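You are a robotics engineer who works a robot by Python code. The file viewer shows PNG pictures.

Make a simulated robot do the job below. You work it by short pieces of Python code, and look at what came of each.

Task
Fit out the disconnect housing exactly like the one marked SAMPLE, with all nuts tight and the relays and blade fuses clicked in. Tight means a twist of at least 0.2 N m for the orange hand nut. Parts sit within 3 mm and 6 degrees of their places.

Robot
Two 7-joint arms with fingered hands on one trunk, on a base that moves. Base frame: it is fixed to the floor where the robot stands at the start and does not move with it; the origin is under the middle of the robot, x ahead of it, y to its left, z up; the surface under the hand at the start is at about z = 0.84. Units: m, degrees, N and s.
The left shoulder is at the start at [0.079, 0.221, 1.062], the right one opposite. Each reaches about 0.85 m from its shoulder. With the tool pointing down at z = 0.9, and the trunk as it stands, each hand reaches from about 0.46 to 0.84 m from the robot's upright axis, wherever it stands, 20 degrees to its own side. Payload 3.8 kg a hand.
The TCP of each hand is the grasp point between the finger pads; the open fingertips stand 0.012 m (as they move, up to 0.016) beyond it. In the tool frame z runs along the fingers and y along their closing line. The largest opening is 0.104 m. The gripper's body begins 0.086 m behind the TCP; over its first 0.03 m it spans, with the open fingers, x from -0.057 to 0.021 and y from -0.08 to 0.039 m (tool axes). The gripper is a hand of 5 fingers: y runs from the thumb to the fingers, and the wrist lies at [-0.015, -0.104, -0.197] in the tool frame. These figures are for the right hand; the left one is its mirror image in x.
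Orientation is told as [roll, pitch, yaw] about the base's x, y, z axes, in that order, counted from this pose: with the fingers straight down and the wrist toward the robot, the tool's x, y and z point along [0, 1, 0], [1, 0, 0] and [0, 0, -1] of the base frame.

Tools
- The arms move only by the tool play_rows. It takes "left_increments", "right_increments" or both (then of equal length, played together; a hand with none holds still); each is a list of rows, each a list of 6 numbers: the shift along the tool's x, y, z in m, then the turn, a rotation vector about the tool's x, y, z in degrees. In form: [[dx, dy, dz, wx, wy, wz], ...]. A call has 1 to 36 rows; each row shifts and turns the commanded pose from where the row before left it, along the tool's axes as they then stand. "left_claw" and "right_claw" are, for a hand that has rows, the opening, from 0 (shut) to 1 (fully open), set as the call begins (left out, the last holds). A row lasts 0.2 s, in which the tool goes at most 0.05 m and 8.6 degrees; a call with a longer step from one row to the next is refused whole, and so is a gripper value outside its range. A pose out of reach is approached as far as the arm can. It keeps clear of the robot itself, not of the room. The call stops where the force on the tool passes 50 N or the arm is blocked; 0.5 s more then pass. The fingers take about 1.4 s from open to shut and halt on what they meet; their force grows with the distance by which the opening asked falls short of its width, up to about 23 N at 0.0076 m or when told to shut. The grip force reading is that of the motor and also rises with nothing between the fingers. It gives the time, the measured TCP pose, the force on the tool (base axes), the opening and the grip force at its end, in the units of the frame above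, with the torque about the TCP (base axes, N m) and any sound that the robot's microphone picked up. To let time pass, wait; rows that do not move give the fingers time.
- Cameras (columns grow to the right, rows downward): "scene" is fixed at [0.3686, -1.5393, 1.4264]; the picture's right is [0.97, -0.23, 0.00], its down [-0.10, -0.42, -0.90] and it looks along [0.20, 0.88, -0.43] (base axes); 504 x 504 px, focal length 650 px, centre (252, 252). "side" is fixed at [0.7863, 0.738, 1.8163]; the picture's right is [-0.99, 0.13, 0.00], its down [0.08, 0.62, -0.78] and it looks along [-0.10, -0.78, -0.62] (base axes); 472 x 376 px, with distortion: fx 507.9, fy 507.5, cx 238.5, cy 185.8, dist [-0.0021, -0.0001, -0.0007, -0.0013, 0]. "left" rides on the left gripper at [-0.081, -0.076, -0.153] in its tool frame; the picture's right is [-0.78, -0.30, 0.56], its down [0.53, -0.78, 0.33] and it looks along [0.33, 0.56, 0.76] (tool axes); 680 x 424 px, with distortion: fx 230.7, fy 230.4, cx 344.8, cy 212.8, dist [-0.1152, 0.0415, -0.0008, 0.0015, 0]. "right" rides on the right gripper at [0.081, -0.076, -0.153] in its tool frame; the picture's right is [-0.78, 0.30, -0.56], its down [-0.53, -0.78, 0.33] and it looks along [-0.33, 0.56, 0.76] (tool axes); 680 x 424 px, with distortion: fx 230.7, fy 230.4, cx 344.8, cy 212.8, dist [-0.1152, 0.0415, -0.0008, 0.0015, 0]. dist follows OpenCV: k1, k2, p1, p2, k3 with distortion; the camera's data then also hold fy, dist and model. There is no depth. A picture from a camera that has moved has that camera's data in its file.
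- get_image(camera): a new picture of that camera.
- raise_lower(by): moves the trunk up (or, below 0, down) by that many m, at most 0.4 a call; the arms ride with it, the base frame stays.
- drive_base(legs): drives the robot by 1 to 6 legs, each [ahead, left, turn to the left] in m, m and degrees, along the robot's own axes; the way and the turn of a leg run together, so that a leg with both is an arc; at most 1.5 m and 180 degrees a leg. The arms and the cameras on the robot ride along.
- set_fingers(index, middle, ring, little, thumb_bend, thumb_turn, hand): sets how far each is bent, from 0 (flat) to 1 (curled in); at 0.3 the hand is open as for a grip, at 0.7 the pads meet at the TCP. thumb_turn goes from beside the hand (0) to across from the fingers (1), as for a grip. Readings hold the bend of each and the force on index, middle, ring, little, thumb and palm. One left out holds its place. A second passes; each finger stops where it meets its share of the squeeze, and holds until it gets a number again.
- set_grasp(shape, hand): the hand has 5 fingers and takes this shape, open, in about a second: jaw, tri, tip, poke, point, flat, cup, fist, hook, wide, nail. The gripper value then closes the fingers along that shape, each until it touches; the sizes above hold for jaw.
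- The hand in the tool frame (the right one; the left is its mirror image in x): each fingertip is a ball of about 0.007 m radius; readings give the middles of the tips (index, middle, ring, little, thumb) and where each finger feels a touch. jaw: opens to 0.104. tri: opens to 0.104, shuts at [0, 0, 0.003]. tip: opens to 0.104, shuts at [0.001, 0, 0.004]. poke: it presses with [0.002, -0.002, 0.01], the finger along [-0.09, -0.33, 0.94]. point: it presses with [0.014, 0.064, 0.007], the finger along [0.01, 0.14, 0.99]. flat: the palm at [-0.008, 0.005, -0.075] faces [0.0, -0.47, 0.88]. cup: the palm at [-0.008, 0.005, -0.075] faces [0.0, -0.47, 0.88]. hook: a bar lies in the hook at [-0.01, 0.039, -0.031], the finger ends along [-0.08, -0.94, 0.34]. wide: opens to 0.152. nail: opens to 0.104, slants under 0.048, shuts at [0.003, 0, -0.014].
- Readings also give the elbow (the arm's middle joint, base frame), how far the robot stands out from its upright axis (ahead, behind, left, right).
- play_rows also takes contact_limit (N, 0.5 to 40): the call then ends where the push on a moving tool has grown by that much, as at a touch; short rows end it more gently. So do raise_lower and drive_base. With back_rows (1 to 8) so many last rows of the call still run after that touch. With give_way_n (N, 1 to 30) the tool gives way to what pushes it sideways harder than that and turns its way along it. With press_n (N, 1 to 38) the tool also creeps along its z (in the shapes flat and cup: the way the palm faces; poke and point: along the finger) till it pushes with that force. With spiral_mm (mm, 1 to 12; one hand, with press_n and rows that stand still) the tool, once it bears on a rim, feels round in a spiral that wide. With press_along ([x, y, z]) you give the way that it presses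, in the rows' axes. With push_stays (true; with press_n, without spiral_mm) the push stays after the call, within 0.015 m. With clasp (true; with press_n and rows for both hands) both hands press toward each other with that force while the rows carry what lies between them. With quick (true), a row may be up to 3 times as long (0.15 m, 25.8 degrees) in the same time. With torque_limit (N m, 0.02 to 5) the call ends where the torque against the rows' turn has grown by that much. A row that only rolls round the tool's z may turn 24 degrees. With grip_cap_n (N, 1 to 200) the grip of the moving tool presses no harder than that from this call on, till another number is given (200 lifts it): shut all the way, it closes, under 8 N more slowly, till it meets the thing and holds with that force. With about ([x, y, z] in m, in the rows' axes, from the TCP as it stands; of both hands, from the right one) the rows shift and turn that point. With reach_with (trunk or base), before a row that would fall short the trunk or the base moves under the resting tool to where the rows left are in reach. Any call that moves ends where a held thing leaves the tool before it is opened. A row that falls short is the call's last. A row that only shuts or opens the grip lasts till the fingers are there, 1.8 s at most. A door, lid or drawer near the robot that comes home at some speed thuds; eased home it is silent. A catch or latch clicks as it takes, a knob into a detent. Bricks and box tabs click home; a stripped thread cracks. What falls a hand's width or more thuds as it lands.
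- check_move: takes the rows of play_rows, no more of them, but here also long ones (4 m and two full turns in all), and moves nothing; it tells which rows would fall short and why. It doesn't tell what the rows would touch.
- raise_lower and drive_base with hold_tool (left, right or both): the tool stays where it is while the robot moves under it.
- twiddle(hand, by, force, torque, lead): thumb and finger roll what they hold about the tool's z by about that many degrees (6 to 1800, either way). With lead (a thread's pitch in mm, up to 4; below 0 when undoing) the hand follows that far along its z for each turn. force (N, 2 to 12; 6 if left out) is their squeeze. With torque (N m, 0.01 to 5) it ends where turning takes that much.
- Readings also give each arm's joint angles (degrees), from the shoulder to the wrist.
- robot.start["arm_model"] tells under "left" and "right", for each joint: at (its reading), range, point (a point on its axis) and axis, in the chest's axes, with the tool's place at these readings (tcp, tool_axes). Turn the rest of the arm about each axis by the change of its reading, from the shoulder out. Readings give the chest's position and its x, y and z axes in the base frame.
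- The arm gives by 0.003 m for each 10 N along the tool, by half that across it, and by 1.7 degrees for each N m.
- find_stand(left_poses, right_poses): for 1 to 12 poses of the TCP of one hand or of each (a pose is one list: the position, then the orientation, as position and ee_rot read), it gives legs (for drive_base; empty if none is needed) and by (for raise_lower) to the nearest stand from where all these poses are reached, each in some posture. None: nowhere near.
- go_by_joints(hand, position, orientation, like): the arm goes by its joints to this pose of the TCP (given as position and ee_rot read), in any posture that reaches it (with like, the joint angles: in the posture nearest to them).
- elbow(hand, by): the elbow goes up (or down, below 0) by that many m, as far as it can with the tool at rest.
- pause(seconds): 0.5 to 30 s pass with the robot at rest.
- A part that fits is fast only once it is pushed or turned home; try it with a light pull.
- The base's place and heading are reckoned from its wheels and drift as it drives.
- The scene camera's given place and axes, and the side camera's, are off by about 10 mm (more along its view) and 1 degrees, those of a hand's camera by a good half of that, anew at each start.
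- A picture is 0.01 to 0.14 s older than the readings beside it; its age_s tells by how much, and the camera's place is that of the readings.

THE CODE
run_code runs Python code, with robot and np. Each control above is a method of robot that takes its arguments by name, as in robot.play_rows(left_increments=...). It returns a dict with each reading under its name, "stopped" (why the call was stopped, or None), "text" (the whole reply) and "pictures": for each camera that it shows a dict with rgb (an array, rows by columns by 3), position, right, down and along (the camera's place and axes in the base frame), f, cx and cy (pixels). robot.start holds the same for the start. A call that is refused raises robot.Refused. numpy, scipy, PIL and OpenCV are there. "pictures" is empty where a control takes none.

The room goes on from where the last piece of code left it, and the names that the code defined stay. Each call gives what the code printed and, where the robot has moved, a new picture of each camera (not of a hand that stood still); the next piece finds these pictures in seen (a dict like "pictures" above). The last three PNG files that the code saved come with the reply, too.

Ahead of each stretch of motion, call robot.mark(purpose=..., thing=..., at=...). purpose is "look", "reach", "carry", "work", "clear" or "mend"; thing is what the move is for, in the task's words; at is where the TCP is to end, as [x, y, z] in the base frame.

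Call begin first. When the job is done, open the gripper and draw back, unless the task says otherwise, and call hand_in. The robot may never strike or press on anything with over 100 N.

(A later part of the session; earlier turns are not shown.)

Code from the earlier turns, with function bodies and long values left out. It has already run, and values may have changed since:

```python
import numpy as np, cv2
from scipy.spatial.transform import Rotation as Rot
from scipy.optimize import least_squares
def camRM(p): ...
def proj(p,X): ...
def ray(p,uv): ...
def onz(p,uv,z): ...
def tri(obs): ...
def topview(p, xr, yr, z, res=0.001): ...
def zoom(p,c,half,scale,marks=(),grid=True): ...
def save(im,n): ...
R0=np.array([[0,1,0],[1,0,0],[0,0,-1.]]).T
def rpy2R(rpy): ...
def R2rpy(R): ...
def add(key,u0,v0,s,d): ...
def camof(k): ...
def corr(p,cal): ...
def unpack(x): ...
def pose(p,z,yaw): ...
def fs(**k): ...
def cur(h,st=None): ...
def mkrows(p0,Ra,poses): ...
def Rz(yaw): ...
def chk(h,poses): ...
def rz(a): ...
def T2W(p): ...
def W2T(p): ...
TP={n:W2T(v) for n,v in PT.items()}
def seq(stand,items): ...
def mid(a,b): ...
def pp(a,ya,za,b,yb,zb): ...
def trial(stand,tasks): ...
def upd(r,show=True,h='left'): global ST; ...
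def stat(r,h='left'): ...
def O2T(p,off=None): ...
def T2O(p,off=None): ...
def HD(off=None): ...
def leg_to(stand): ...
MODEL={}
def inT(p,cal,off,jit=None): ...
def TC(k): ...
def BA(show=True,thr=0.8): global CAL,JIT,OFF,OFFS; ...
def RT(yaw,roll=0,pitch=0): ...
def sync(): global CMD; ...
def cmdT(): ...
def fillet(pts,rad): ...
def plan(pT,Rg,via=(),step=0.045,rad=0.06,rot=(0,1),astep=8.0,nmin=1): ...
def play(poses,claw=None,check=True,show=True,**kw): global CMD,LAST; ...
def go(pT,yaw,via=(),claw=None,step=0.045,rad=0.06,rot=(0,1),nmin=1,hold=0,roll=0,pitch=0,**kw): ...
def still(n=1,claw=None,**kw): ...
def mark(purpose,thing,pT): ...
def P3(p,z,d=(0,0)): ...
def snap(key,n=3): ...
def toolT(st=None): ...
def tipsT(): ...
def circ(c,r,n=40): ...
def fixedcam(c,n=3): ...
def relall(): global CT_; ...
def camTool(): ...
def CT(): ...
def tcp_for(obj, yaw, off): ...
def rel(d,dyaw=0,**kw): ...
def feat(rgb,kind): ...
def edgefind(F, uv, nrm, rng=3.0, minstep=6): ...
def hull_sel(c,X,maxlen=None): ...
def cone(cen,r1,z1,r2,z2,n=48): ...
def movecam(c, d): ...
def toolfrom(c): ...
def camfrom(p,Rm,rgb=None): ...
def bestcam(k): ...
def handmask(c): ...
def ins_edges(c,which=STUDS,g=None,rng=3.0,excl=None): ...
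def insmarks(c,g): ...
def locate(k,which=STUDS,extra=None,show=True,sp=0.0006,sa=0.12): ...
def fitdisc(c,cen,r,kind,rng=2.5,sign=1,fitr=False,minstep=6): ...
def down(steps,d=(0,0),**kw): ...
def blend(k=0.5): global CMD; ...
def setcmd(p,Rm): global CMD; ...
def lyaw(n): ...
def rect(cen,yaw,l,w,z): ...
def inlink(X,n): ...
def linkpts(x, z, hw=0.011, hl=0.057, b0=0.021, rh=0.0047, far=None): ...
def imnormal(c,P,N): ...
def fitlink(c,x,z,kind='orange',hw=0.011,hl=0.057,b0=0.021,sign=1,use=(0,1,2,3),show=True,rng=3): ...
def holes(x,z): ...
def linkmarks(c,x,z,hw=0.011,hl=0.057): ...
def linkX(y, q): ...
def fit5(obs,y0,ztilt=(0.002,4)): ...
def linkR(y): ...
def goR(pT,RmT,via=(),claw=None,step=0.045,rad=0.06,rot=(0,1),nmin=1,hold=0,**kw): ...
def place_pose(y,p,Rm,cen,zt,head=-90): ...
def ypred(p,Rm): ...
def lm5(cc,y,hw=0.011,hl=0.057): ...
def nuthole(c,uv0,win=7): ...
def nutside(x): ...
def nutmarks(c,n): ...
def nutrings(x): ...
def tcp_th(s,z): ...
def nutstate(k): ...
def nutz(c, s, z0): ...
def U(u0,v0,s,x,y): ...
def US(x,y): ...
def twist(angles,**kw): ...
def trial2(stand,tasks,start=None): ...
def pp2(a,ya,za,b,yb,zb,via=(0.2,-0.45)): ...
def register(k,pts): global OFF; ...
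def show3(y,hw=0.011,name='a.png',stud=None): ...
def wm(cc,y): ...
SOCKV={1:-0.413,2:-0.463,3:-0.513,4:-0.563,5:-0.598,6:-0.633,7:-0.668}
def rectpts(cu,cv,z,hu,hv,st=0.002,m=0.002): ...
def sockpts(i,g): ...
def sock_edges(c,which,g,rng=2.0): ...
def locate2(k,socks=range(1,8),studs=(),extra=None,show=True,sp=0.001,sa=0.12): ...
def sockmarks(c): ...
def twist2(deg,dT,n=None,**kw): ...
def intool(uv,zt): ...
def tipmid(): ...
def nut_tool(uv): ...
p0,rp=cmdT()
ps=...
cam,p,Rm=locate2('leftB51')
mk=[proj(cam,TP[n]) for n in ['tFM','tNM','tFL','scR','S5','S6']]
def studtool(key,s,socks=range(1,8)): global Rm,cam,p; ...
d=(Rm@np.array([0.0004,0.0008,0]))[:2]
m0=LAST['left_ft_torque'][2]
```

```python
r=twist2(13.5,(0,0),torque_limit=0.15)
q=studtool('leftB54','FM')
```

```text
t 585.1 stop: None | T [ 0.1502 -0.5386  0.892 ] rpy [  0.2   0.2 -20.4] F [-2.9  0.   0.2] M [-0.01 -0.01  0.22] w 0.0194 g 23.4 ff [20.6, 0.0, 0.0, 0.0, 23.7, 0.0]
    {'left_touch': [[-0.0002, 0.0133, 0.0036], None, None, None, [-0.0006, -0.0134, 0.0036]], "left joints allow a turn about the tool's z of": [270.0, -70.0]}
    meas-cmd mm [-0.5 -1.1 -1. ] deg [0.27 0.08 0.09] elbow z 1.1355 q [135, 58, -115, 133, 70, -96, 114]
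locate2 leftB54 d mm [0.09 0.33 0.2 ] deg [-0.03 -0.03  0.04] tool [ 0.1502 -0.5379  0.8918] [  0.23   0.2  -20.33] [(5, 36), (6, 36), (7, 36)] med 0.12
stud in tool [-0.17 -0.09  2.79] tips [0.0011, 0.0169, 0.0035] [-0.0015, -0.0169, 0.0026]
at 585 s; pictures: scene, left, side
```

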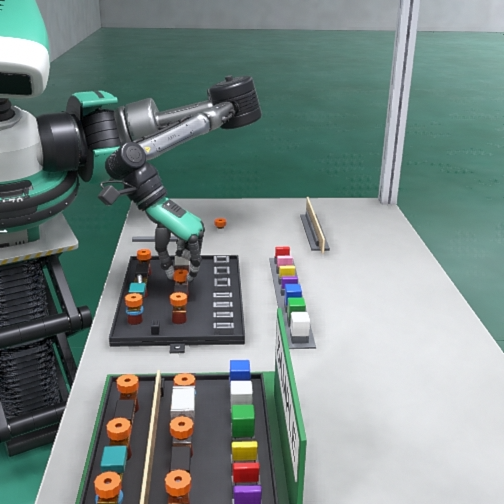

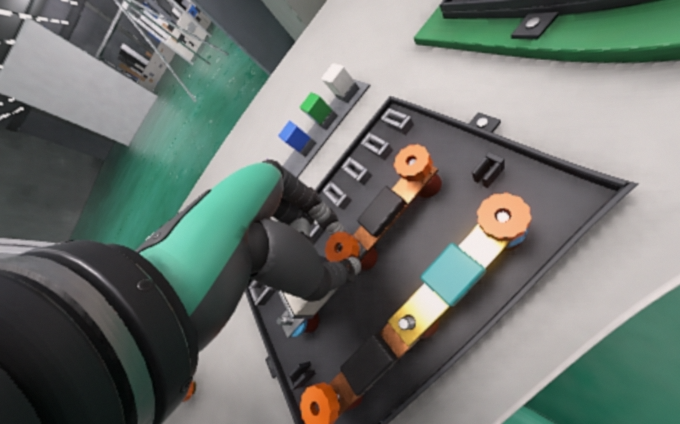

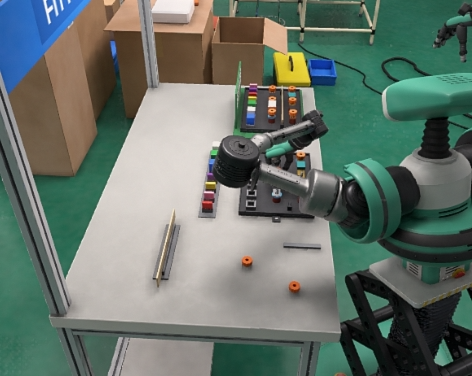

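```python
r=twist2(10.5,(0,0),torque_limit=0.07)
q=studtool('leftB55','FM')
```

```text
t 587.7 stop: None | T [ 0.1504 -0.5383  0.8917] rpy [  0.4   0.5 -30.7] F [-1.4 -1.2  0. ] M [ 0.01 -0.04  0.28] w 0.0201 g 23.0 ff [23.5, 0.0, 0.0, 0.0, 24.4, 0.0]
    {'left_touch': [[-0.0011, 0.0125, 0.0031], None, None, None, [-0.0005, -0.0127, 0.0034]], "left joints allow a turn about the tool's z of": [260.0, -80.0]}
    meas-cmd mm [-0.3 -0.8 -1.3] deg [0.63 0.13 0.29] elbow z 1.1312 q [137, 62, -116, 136, 66, -90, 104]
locate2 leftB55 d mm [-0.14  0.12  0.42] deg [-0.11 -0.04  0.13] tool [ 0.1501 -0.5378  0.8915] [  0.38   0.37 -30.6 ] [(1, 20), (5, 36), (6, 36), (7, 36)] med 0.14
stud in tool [-0.29  0.02  2.51] tips [0.0003, 0.0171, 0.0034] [0.0001, -0.0177, 0.0026]
at 588 s; pictures: scene, left, side
```

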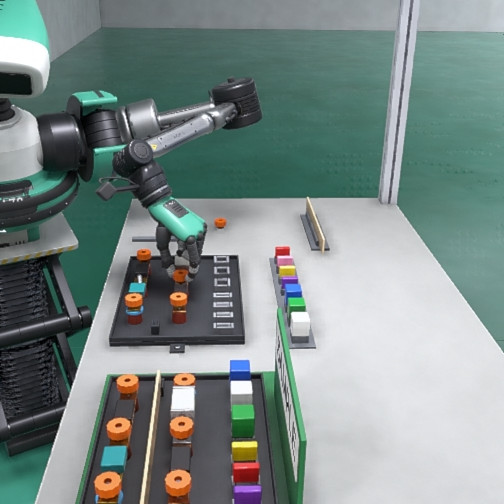

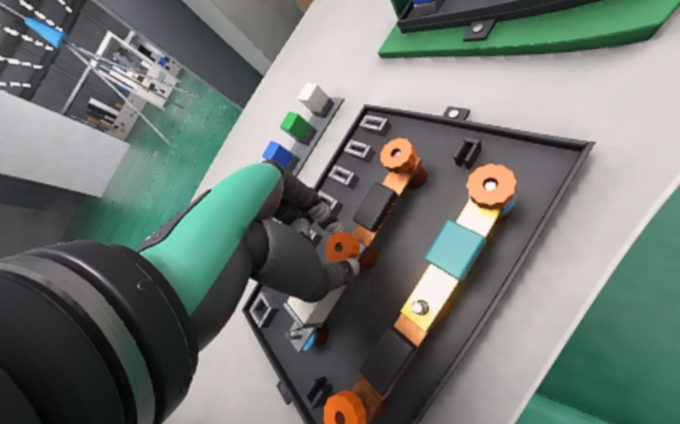

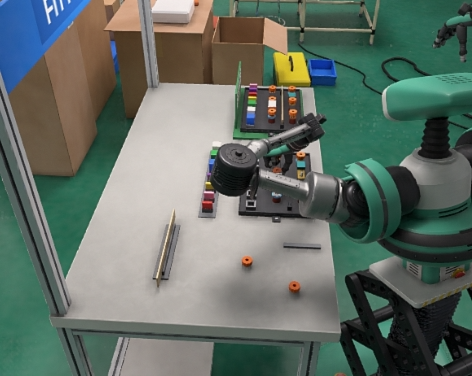

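```python
c=bestcam('leftB23')
save(zoom(c,(580,330),100,7),'z1.png')
c=bestcam('leftB47')
save(zoom(c,(370,100),110,7),'z2.png')
c=bestcam('leftB33')
save(zoom(c,(490,50),60,10),'z3.png')
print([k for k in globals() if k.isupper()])
```

```text
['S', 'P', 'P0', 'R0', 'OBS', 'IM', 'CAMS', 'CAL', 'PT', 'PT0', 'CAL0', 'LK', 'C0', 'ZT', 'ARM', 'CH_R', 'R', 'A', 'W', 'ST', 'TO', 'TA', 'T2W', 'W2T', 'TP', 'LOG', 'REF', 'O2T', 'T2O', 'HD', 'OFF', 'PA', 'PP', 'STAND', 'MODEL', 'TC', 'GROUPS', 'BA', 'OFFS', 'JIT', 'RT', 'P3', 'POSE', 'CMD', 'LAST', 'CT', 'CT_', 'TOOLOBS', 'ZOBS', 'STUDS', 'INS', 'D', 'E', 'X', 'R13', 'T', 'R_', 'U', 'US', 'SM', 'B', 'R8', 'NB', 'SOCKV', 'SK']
at 588 s; pictures: z1.png, z2.png, z3.png
```

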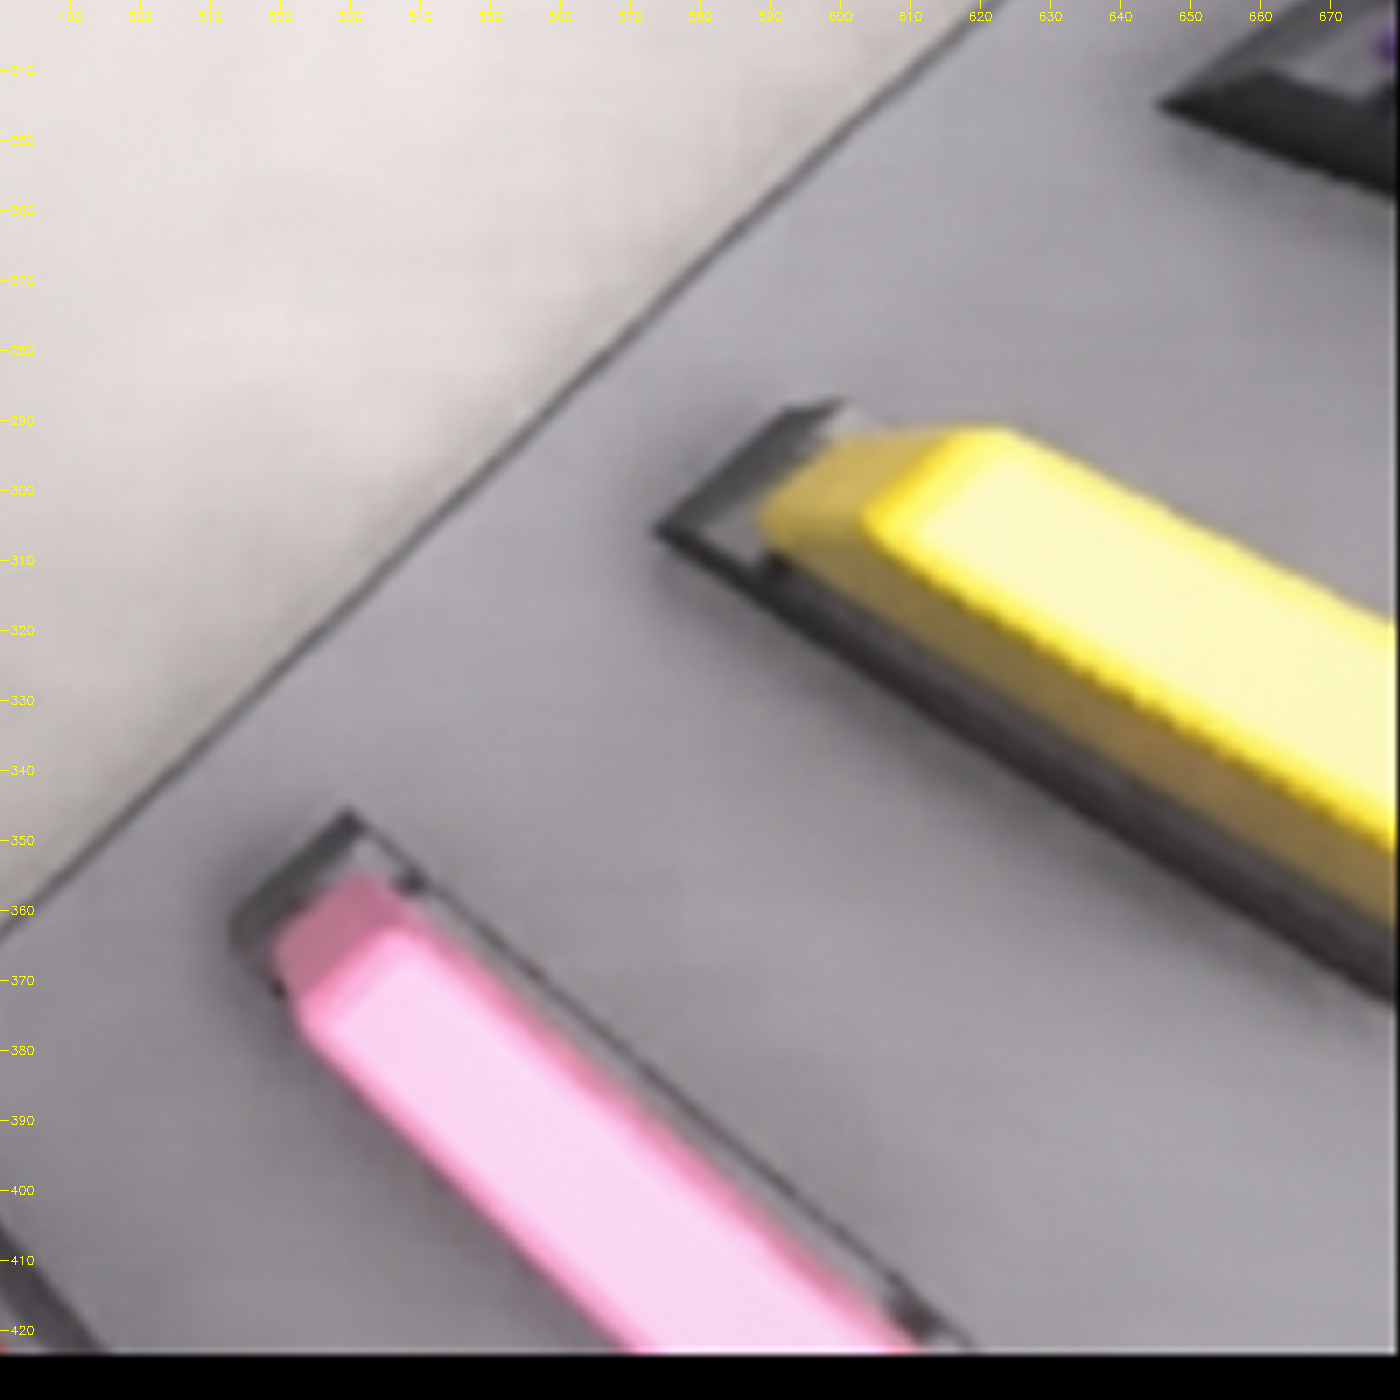

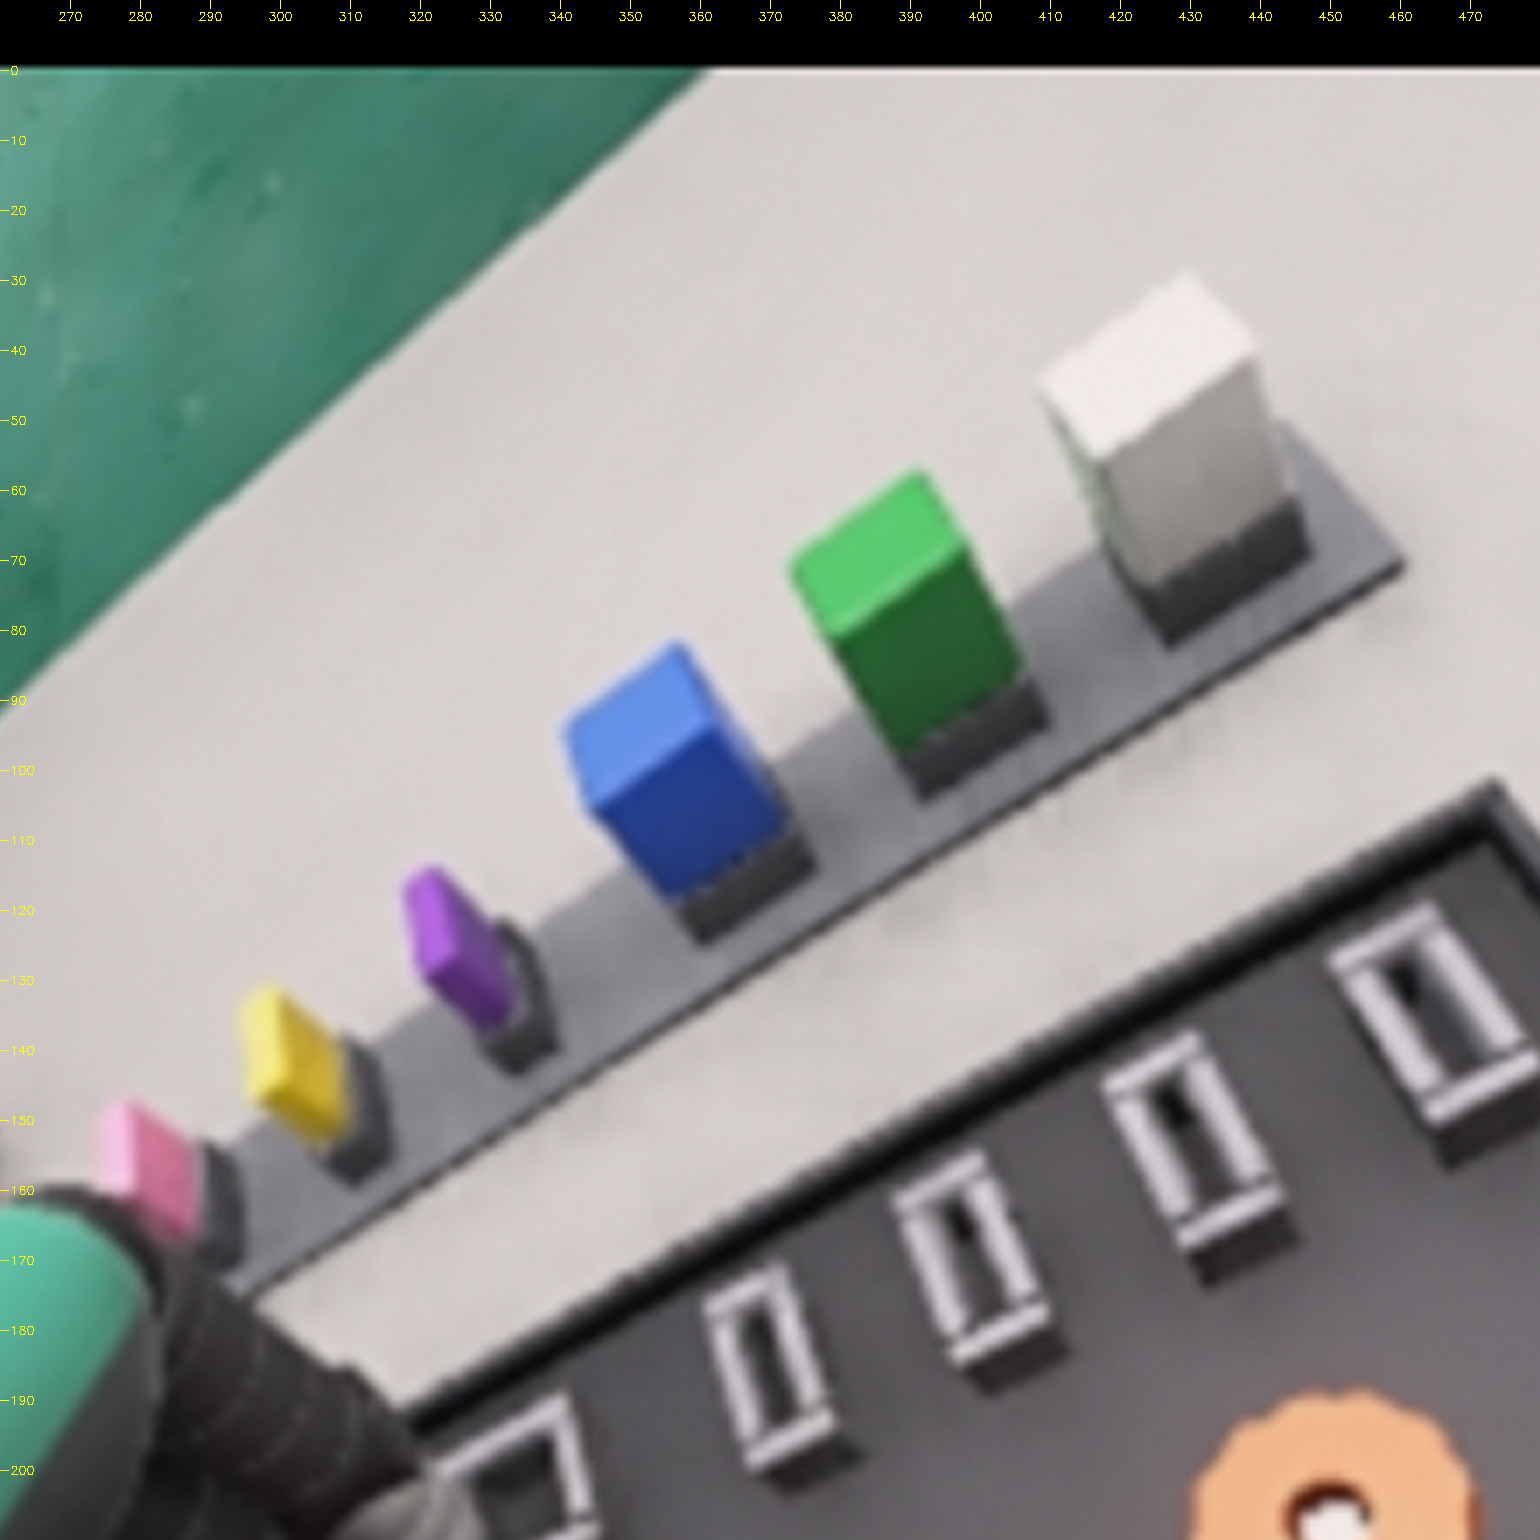

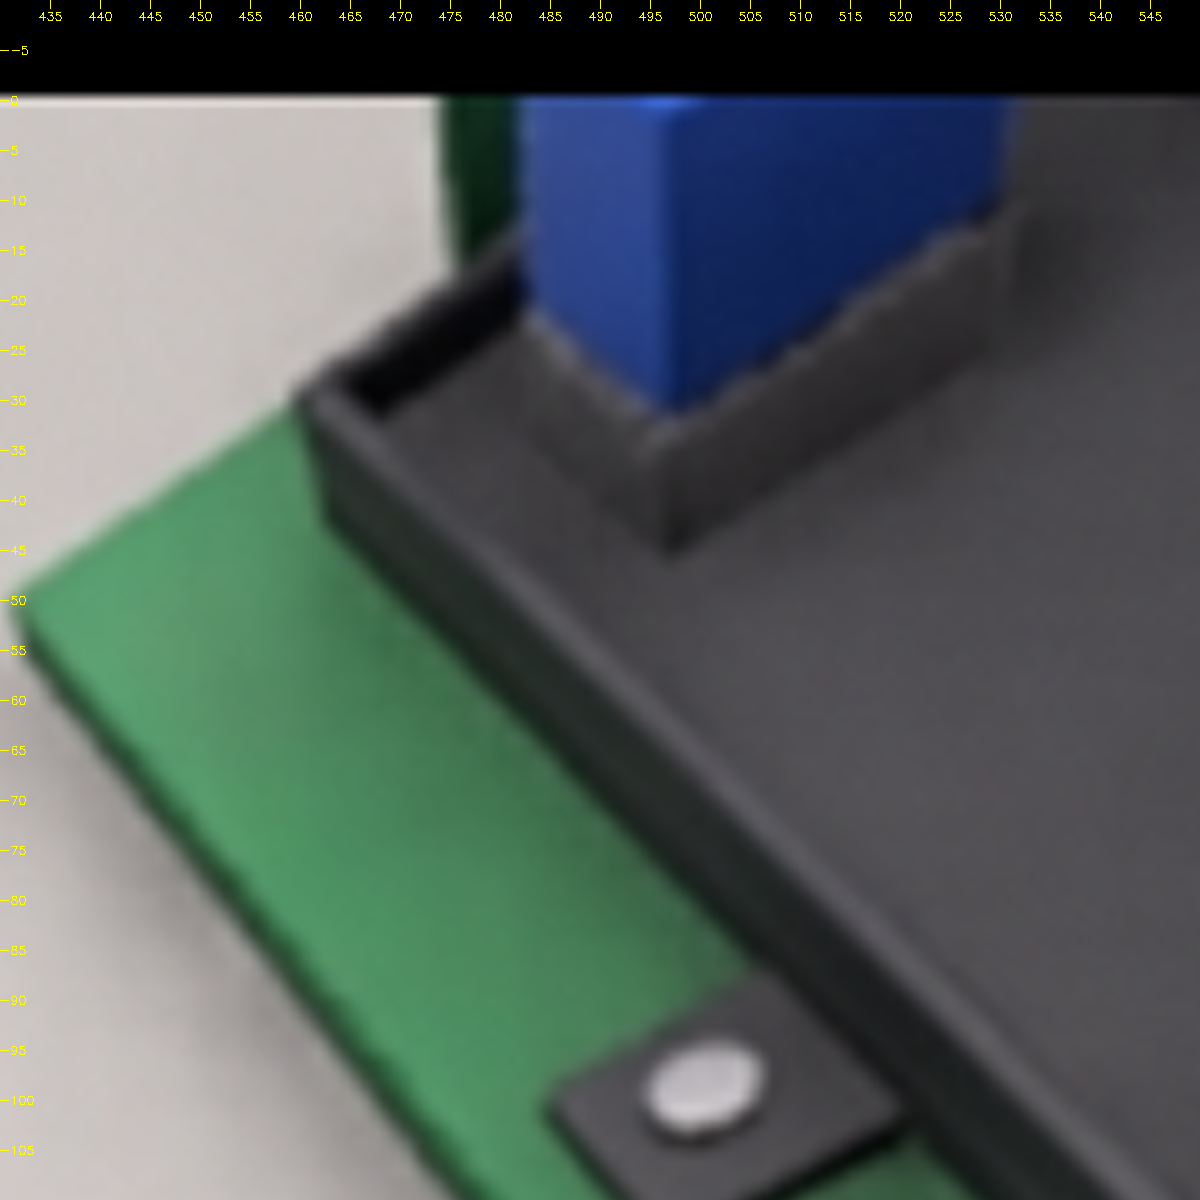

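```python
from scipy.ndimage import map_coordinates, gaussian_filter
from scipy.spatial import ConvexHull
OPP={'red':(1,-.5,-.5),'pink':(.8,-1,.2),'yellow':(.5,.5,-1),'purple':(.3,-1,.7),'blue':(-.7,-.3,1),'green':(-.6,1,-.4),'white':None}
def projn(c,X):
    X=np.asarray(X,float)
    try:
        o=proj(c,X)
        if o.shape==(len(X),2): return o
    except Exception: pass
    return np.array([proj(c,x) for x in X])
SG=np.array([[sx,sy,sz] for sx in(-1,1) for sy in(-1,1) for sz in(0,1)],float)
def boxpts(ctr,Rb,dim):
    # ctr: middle of the top face; dim: length(u), width(v), height
    return np.asarray(ctr)+(SG*np.array([dim[0]/2,dim[1]/2,-dim[2]]))@Rb.T
def hulledges(c,X):
    uv=projn(c,X); h=ConvexHull(uv).vertices
    return [(h[i],h[(i+1)%len(h)]) for i in range(len(h))]
def silobs(c,X,col,w=2.5,dens=1.5,thr=4,edges=None):
    img=c['rgb'].astype(float); obs=[]
    sig=img@np.array(OPP[col]) if OPP[col] is not None else None
    cu=projn(c,X).mean(0)
    for a,b in (edges or hulledges(c,X)):
        L=np.linalg.norm(np.diff(projn(c,X[[a,b]]),axis=0))
        if L<4: continue
        for t in np.linspace(2/L,1-2/L,max(1,int((L-4)/dens)+1)):
            q=projn(c,[X[a]+t*(X[b]-X[a]),X[a]+(t+0.01)*(X[b]-X[a])]); d=q[1]-q[0]; d/=np.linalg.norm(d); nn=np.array([d[1],-d[0]])
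            if nn@(q[0]-cu)<0: nn=-nn
            if not(4<q[0][0]<img.shape[1]-5 and 4<q[0][1]<img.shape[0]-5): continue
            s=np.arange(-w-1,w+1.01,0.1); pts=q[0]+s[:,None]*nn
            if sig is not None:
                v=np.mean([map_coordinates(sig,[pts[:,1]+k*d[1],pts[:,0]+k*d[0]],order=1) for k in(-.7,0,.7)],0); g=-(v[20:]-v[:-20])/2
            else:
                v=np.mean([map_coordinates(img.mean(2),[pts[:,1]+k*d[1],pts[:,0]+k*d[0]],order=1) for k in(-.7,0,.7)],0); g=np.abs(v[20:]-v[:-20])/2
            ss=s[10:-10]; i=np.argmax(g)
            if g[i]<thr or i==0 or i==len(g)-1: continue
            m=(np.abs(ss-ss[i])<1.0); ww=np.clip(g[m]-0.6*g[i],0,None); e=(ss[m]*ww).sum()/ww.sum()
            obs.append((a,b,t,q[0]+e*nn,nn))
    return obs
def silres(c,X,obs):
    if not obs: return np.zeros(0)
    q=projn(c,[X[a]+t*(X[b]-X[a]) for a,b,t,_,_ in obs])
    return np.array([(q[i]-o[3])@o[4] for i,o in enumerate(obs)])
def boxmarks(c,X,n=12):
    return [proj(c,X[a]+t*(X[b]-X[a])) for a,b in hulledges(c,X) for t in np.linspace(0,1,4)[:-1]]
keys=['leftB46','leftB47','leftB49','leftB51','leftB52','leftB33','leftB34','leftB53','leftB54','leftB55','leftB38']
LC={}
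for k in keys: LC[k]=locate2(k,show=False)[0]
LC['leftB23']=bestcam('leftB23')
DIM={'blade':np.array([0.029,0.009,0.022]),'relay':np.array([0.029,0.027,0.030])}
KIND={c_:('blade' if c_ in('red','pink','yellow','purple') else 'relay') for c_ in OPP}
mk=[]
c=LC['leftB47']
for col in OPP: mk+=boxmarks(c,boxpts(TP[col],np.eye(3),DIM[KIND[col]]))
save(zoom(c,(360,100),100,7,marks=mk),'z.png')
```

```text
at 588 s; pictures: z.png
```

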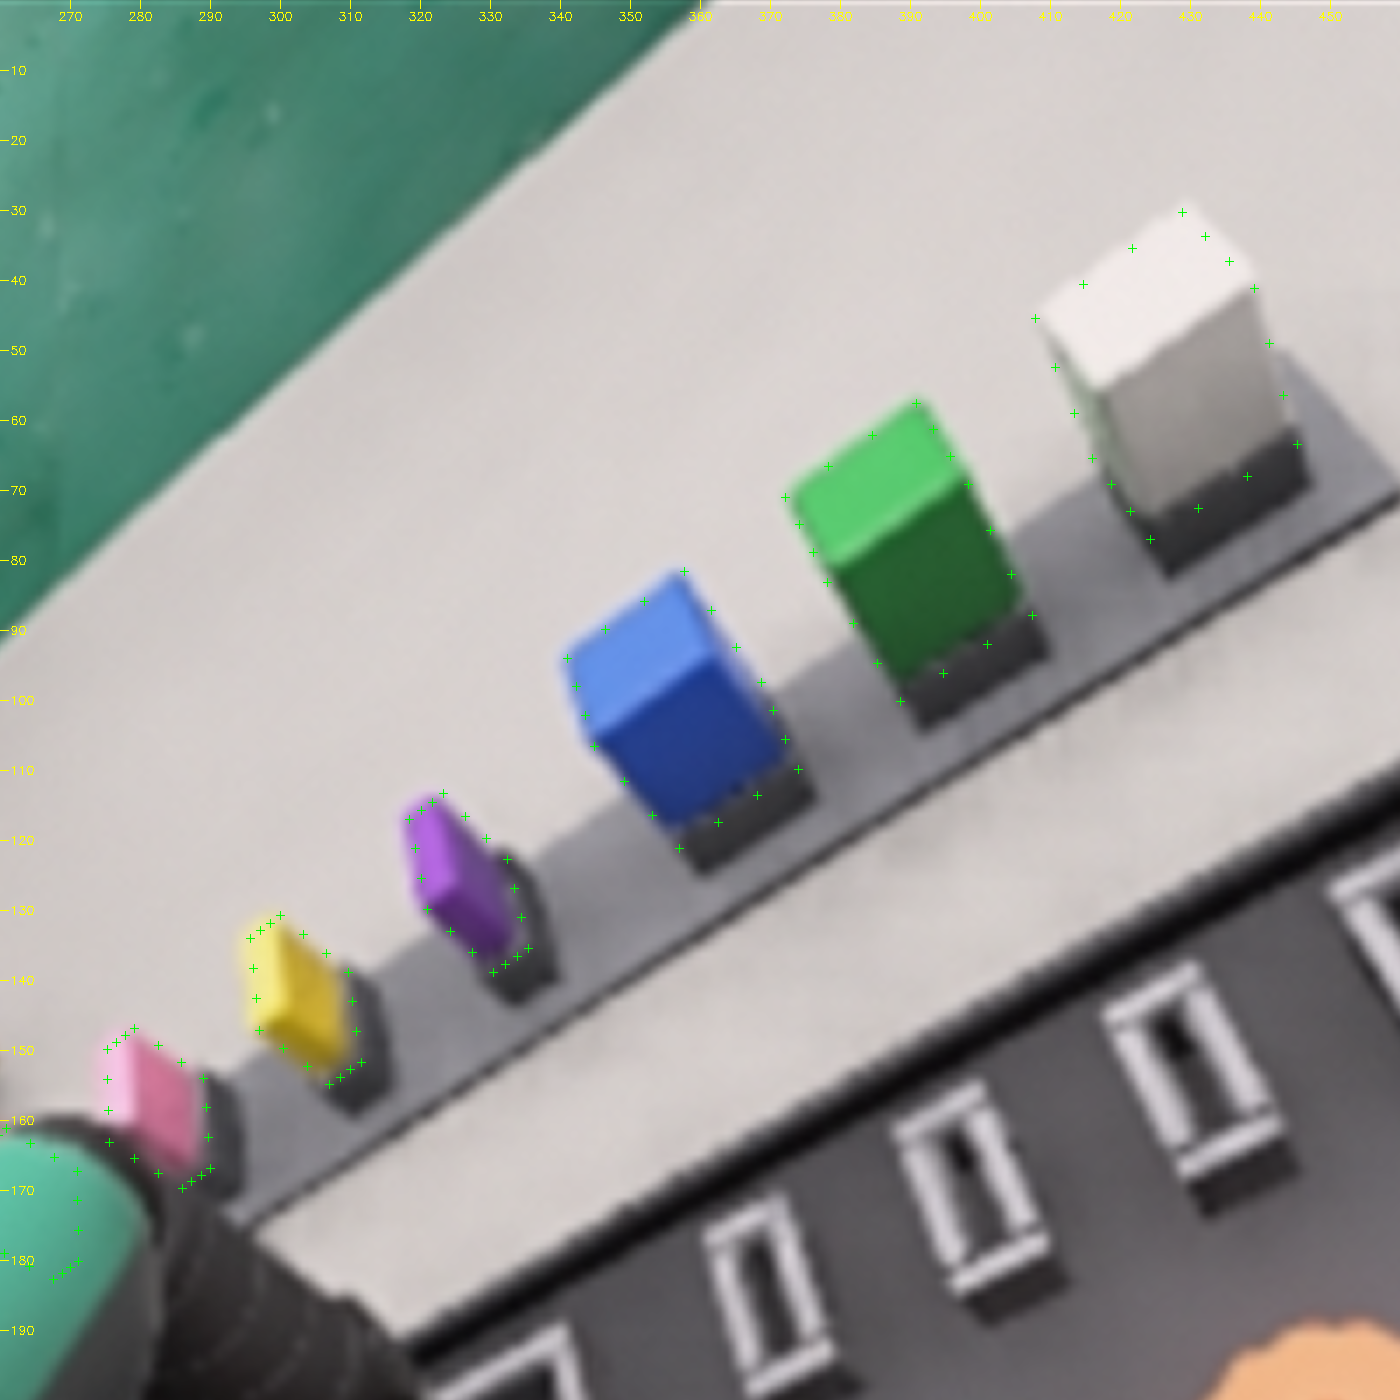

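```python
DIM={'blade':np.array([0.029,0.009,0.018]),'relay':np.array([0.029,0.027,0.026])}
cols=['pink','yellow','purple','blue','green']
RK={col:TP[col].copy() for col in OPP}
vk=[k for k in LC]
def unpack(x):
    d={'blade':x[0:3],'relay':x[3:6]}; zt={'blade':x[6],'relay':x[7]}
    pos={col:np.r_[x[8+2*i:10+2*i],zt[KIND[col]]] for i,col in enumerate(cols)}
    sh={k:x[18+3*j:21+3*j] for j,k in enumerate(vk)}
    return d,pos,sh
x=np.r_[DIM['blade'],DIM['relay'],0.8774,0.8853,np.concatenate([TP[c_][:2] for c_ in cols]),np.zeros(3*len(vk))]
for it in range(3):
    d,pos,sh=unpack(x); OB={}
    for k in vk:
        for col in cols:
            X=boxpts(pos[col]+sh[k],np.eye(3),d[KIND[col]]); uv=projn(LC[k],X)
            if uv.min()<-40 or uv[:,0].max()>760 or uv[:,1].max()>500: continue
            o=silobs(LC[k],X,col,w=2.5 if it==0 else 1.8,thr=8)
            if len(o)>8: OB[k,col]=o
    def res(x):
        d,pos,sh=unpack(x)
        return np.concatenate([silres(LC[k],boxpts(pos[col]+sh[k],np.eye(3),d[KIND[col]]),o)/0.3 for (k,col),o in OB.items()]+[x[18:]/0.0003])
    s=least_squares(res,x,x_scale=1e-3,loss='soft_l1'); x=s.x
    d,pos,sh=unpack(x); print(it,len(OB),np.median(np.abs(s.fun))*0.3,{k:(v*1000).round(1) for k,v in d.items()},{k:v.round(4) for k,v in pos.items()})
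print({k:(v*1000).round(1) for k,v in sh.items()})
```

```text
0 47 0.12004977795600158 {'blade': array([27.1,  8.3, 21. ]), 'relay': array([24.8, 26.4, 29.4])} {'pink': array([ 0.3511, -0.4384,  0.879 ]), 'yellow': array([ 0.3506, -0.4831,  0.879 ]), 'purple': array([ 0.35  , -0.5282,  0.879 ]), 'blue': array([ 0.3494, -0.5833,  0.8875]), 'green': array([ 0.3492, -0.6333,  0.8875])}
1 47 0.11566628563086293 {'blade': array([27.1,  8.3, 21.2]), 'relay': array([24.5, 26.4, 29.6])} {'pink': array([ 0.3511, -0.4384,  0.8792]), 'yellow': array([ 0.3507, -0.4831,  0.8792]), 'purple': array([ 0.3499, -0.5283,  0.8792]), 'blue': array([ 0.3494, -0.5833,  0.8876]), 'green': array([ 0.3492, -0.6333,  0.8876])}
2 47 0.11258471757984286 {'blade': array([27.1,  8.3, 21.2]), 'relay': array([24.5, 26.4, 29.6])} {'pink': array([ 0.3511, -0.4384,  0.8792]), 'yellow': array([ 0.3506, -0.4831,  0.8792]), 'purple': array([ 0.3499, -0.5283,  0.8792]), 'blue': array([ 0.3494, -0.5833,  0.8876]), 'green': array([ 0.3493, -0.6333,  0.8876])}
{'leftB46': array([-0.3,  0. ,  0.5]), 'leftB47': array([-0.3,  0.2,  0.9]), 'leftB49': array([-0.2,  0. ,  0.2]), 'leftB51': array([-0.2,  0.1,  0.5]), 'leftB52': array([-0.4,  0.1,  0.5]), 'leftB33': array([ 0. ,  0. , -0.2]), 'leftB34': array([ 0.2,  0.1, -0.4]), 'leftB53': array([ 0.2, -0. , -0.3]), 'leftB54': array([-0. , -0.3, -0.1]), 'leftB55': array([ 0.2,  0. , -0.4]), 'leftB38': array([ 0.4, -0.1, -0.3]), 'leftB23': array([ 0.7, -0.4, -0.1])}
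at 588 s; pictures: none, as the robot has not moved
```

```python
for col,v in zip(['red','pink','yellow','purple','blue','green','white'],[-0.393,-0.438,-0.483,-0.528,-0.583,-0.633,-0.683]):
    RK[col]=np.array([0.350,v-0.0002,0.8785 if KIND[col]=='blade' else 0.887])
DEST={'blue':1,'white':2,'green':3,'yellow':4,'red':5,'purple':6,'pink':7}
def sockT(i): return np.array([0.2252,SOCKV[i]])
def chk(items):
    poses=[(T2O(P3(q,z)),rz(HD())@rz(y)@R0) for q,z,y in items]
    t=robot.check_move(left_increments=mkrows(CMD[0],CMD[1],poses))['text'].split('\n')
    return 'ok' if 'every row' in t[0] else ' | '.join(t)[:300]
for yaw in (-90,0):
    for col in DEST:
        a=RK[col][:2]; b=sockT(DEST[col]); za=RK[col][2]-0.004
        print(yaw,col,chk([((0.15,-0.538),0.93,-30),(a,0.93,yaw),(a,za,yaw),(a,0.93,yaw),(b,0.93,yaw),(b,za+0.006,yaw),(b,0.93,yaw)]))
```

```text
-90 blue ok
-90 white ok
-90 green ok
-90 yellow ok
-90 red ok
-90 purple ok
-90 pink ok
0 blue ok
0 white ok
0 green ok
0 yellow ok
0 red ok
0 purple ok
0 pink ok
at 588 s; pictures: scene, side
```

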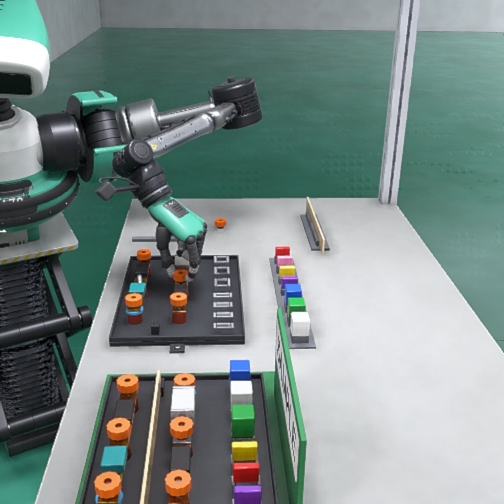

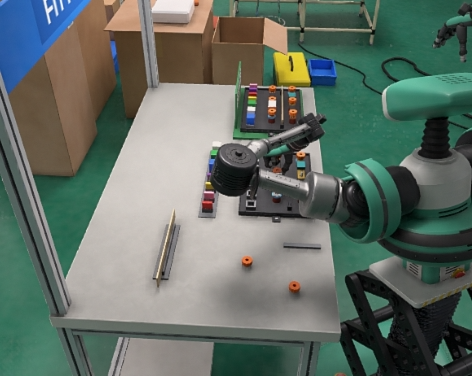

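```python
setcmd(p,Rm)
mark('clear','hand nut',P3(MODEL['tFM'],0.935))
r=down([0,0,-4,-10,-16,-13],claw=0.27)
mark('reach','pink blade fuse',P3(tcp_for(RK['pink'],-90,(0.0025,0)),0.8745))
r=upd(robot.set_grasp(shape='tri',hand='left'))
tg=tcp_for(RK['pink'],-90,(0.0025,0))
r=go(P3(tg,0.894),-90,via=[P3(tg+[-0.02,-0.01],0.93)],claw=0.24,step=0.03,rad=0.03,hold=2)
print(LAST['left_fingertips'])
c=snap('leftB60')
mk=[]
DIM={'blade':np.array([0.0275,0.0083,0.0205]),'relay':np.array([0.026,0.0264,0.0288])}
for col in ['red','pink','yellow','purple']: mk+=boxmarks(c,boxpts(RK[col],np.eye(3),DIM[KIND[col]]))
save(zoom(c,(350,255),90,8,marks=mk),'z.png')
```

```text
t 589.9 stop: None | T [ 0.1512 -0.5378  0.9367] rpy [  0.3   0.4 -31.1] F [-0.3 -1.2  0.8] M [0.03 0.01 0.  ] w 0.0292 g 0.1 ff [0.0, 0.1, 0.0, 0.0, 0.1, 0.1]
    {"left joints allow a turn about the tool's z of": [250.0, -100.0]}
    meas-cmd mm [ 1.1 -0.   2.2] deg [-0.04  0.07 -0.51] elbow z 1.1448 q [142, 62, -113, 134, 74, -93, 99]
t 590.8 stop: None | T [ 0.1525 -0.537   0.9345] rpy [  0.4   0.4 -31.2] F [ 0.1  0.  -0.2] M [ 0.   -0.02 -0.02] w 0.0949 g 0.1 ff [0.1, 0.0, 0.0, 0.1, 0.1, 0.0]
t 594.0 stop: None | T [ 0.3491 -0.439   0.8942] rpy [ -0.3   0.  -90.7] F [-0.1  0.2  0.2] M [ 0.03  0.02 -0.02] w 0.0245 g 0.0 ff [0.1, 0.0, 0.0, 0.0, 0.0, 0.1]
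    {'left_mean force': [0.06, 0.23, 0.24], 'right_mean force': [-0.03, 0.17, -0.17], "left joints allow a turn about the tool's z of": [150.0, -180.0]}
    meas-cmd mm [ 1.6 -0.8  0.2] deg [ 0.05  0.3  -0.71] elbow z 1.0223 q [144, 103, -118, 109, 99, -68, -22]
[[-0.0089, 0.021, 0.0042], [0.0084, 0.0196, 0.004], [0.0251, -0.0074, -0.0565], [0.0359, -0.0077, -0.0617], [-0.0006, -0.0195, 0.0027]]
at 594 s; pictures: scene, left, side, z.png
```

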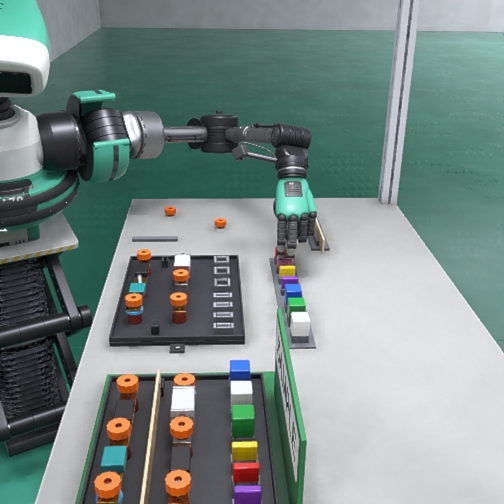

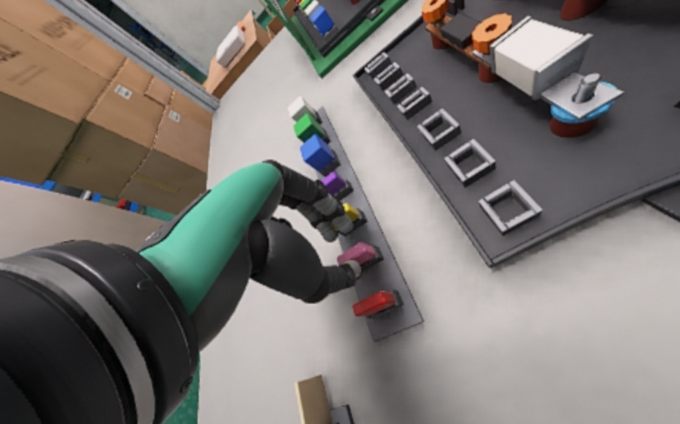

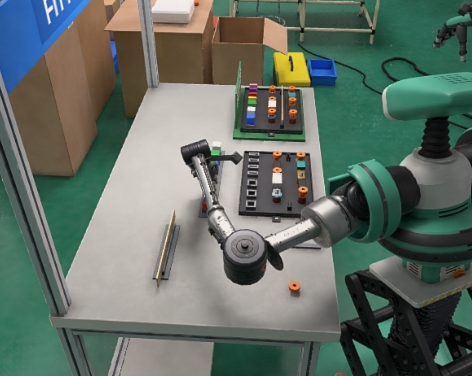

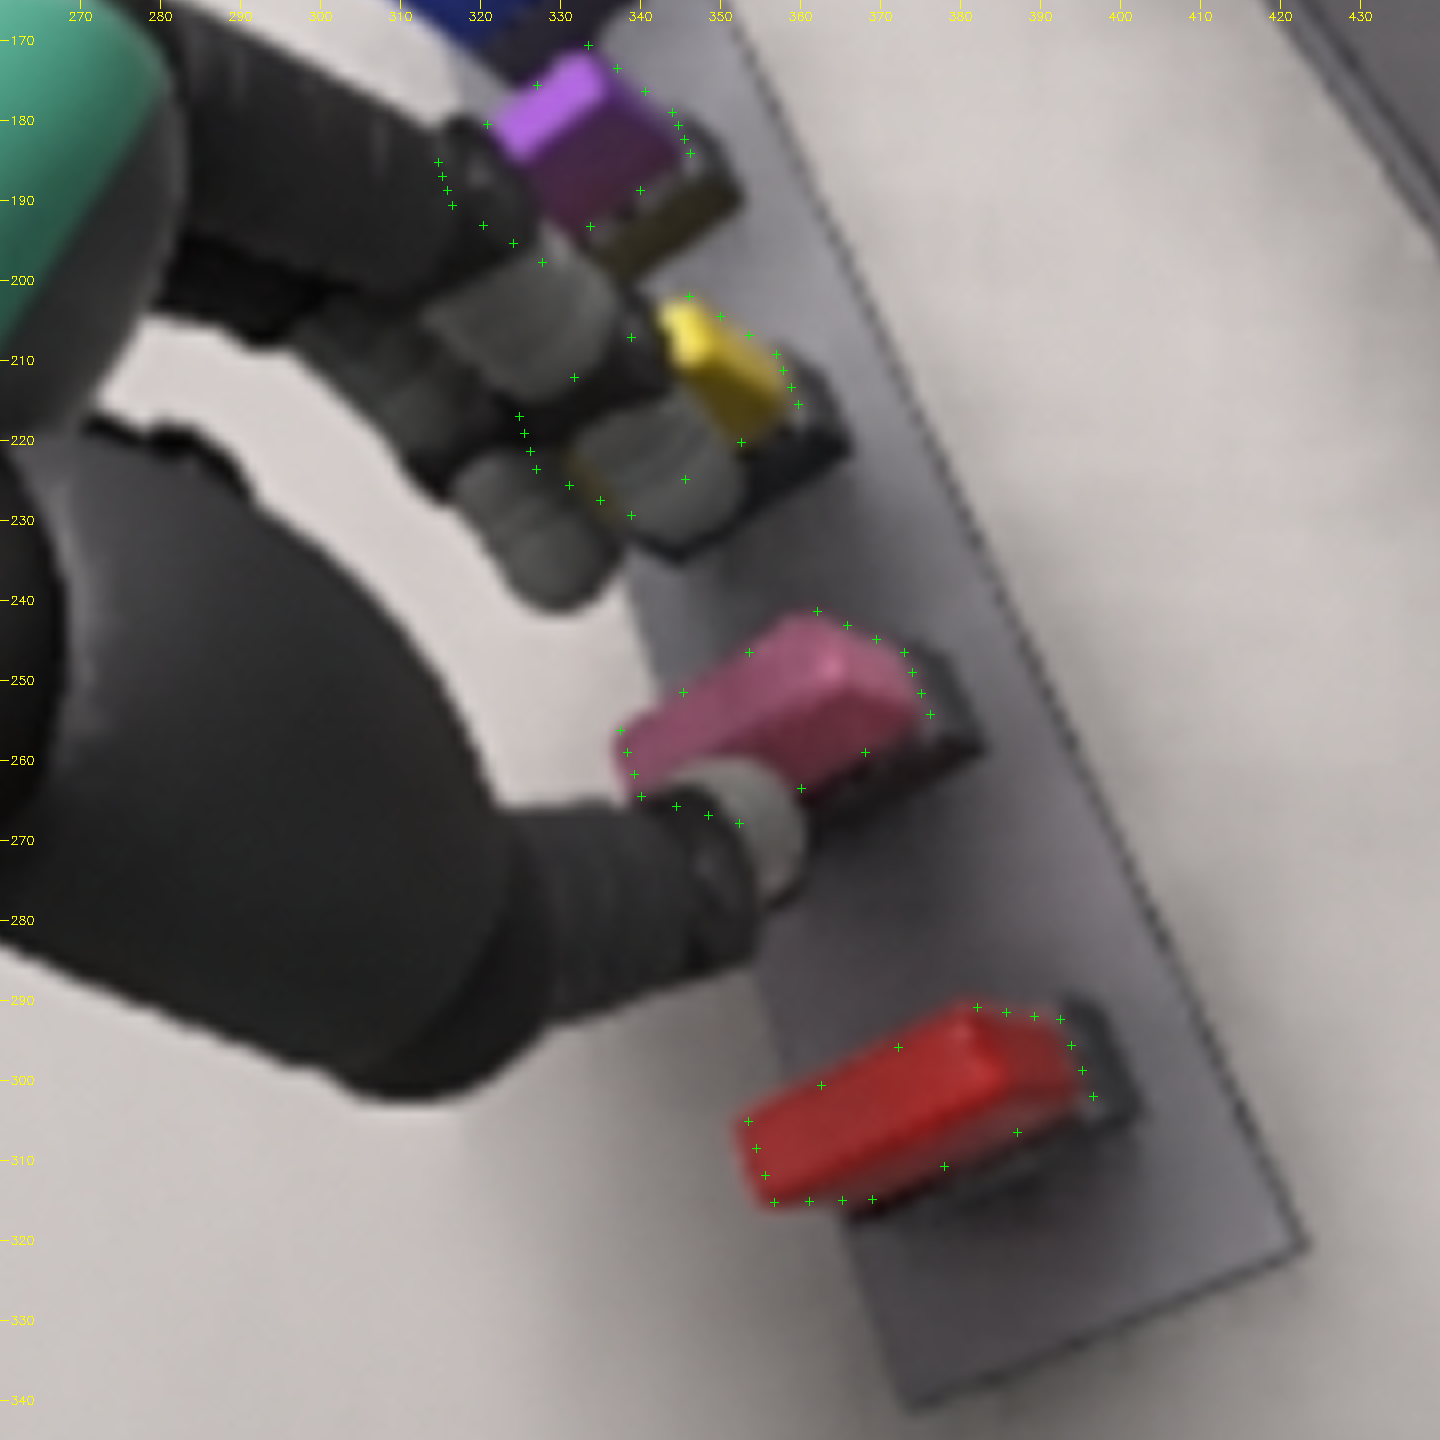

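```python
def thumbfree(obs,tips=None):
    tips=np.array(tips if tips is not None else LAST['left_fingertips']); t=proj(CT(),tips[4])
    return [o for o in obs if np.linalg.norm(o[3]-t)>11 and not(o[3][0]<t[0] and t[1]-7.5<o[3][1]<t[1]+25)]
def fitbox(c,col,ctr,Rb=np.eye(3),sp=(0.002,0.002,0.0005),sa=(0.3,0.3,1.5),show=True,dim=None,extra=None,w0=2.5):
    dim=DIM[KIND[col]] if dim is None else dim; x=np.zeros(6)
    f=lambda x:(ctr+x[:3],Rot.from_rotvec(np.radians(x[3:])).as_matrix()@Rb)
    for it in range(3):
        o=thumbfree(silobs(c,boxpts(*f(x),dim),col,w=w0 if it==0 else 1.6,thr=5,dens=1))
        s=least_squares(lambda x:np.r_[silres(c,boxpts(*f(x),dim),o)/0.45,x[:3]/np.array(sp),x[3:]/np.array(sa),extra(*f(x)) if extra else []],x,x_scale=[1e-3]*3+[1]*3,loss='soft_l1'); x=s.x
    if show: print('fit',col,'n',len(o),'d mm',(x[:3]*1000).round(2),'deg',x[3:].round(2),'med',np.median(np.abs(s.fun[:len(o)])*0.45).round(2),'ctr',f(x)[0].round(4))
    return f(x)
cam,p,Rm=locate2('leftB60')
LC['leftB60']=cam
# sizes again with this view
cols=['red','pink','yellow','purple','blue','green']; vk=list(LC)
def unpack(x):
    d={'blade':x[0:3],'relay':x[3:6]}; zt={'blade':x[6],'relay':x[7]}
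    pos={col:np.r_[x[8+2*i:10+2*i],zt[KIND[col]]] for i,col in enumerate(cols)}
    sh={k:x[20+3*j:23+3*j] for j,k in enumerate(vk)}
    return d,pos,sh
x=np.r_[DIM['blade'],DIM['relay'],0.8785,0.887,np.concatenate([RK[c_][:2] for c_ in cols]),np.zeros(3*len(vk))]
for it in range(2):
    d,pos,sh=unpack(x); OB={}
    for k in vk:
        for col in cols:
            if col=='red' and k!='leftB60': continue
            if k=='leftB60' and col=='yellow': continue
            X=boxpts(pos[col]+sh[k],np.eye(3),d[KIND[col]]); uv=projn(LC[k],X)
            if uv.min()<-40 or uv[:,0].max()>760 or uv[:,1].max()>500: continue
            o=silobs(LC[k],X,col,w=2,thr=6,dens=0.6 if k=='leftB60' else 1.5)
            if k=='leftB60': o=thumbfree(o)
            if len(o)>8: OB[k,col]=o
    def res(x):
        d,pos,sh=unpack(x)
        return np.concatenate([silres(LC[k],boxpts(pos[col]+sh[k],np.eye(3),d[KIND[col]]),o)/0.3 for (k,col),o in OB.items()]+[x[20:]/0.0002])
    s=least_squares(res,x,x_scale=1e-3,loss='soft_l1'); x=s.x
d,pos,sh=unpack(x); print(len(OB),np.median(np.abs(s.fun))*0.3,{k:(v*1000).round(1) for k,v in d.items()},{k:v.round(4) for k,v in pos.items()},sh['leftB60']*1000)
```

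```text
locate2 leftB60 d mm [ 0.06 -0.25  0.15] deg [ 0.07  0.08 -0.03] tool [ 0.3497 -0.4399  0.8936] [ -0.31   0.04 -90.71] [(1, 26), (2, 27), (3, 27), (4, 29), (5, 36), (6, 36), (7, 36)] med 0.38
52 0.13775645469116468 {'blade': array([27.5,  8.5, 21.3]), 'relay': array([26.3, 26.4, 28.7])} {'red': array([ 0.3504, -0.3947,  0.8796]), 'pink': array([ 0.35  , -0.4389,  0.8796]), 'yellow': array([ 0.3503, -0.4832,  0.8796]), 'purple': array([ 0.3497, -0.5283,  0.8796]), 'blue': array([ 0.3498, -0.5832,  0.8871]), 'green': array([ 0.3495, -0.6333,  0.8871])} [-0.2038  1.488   0.7314]
at 594 s; pictures: none, as the robot has not moved
```

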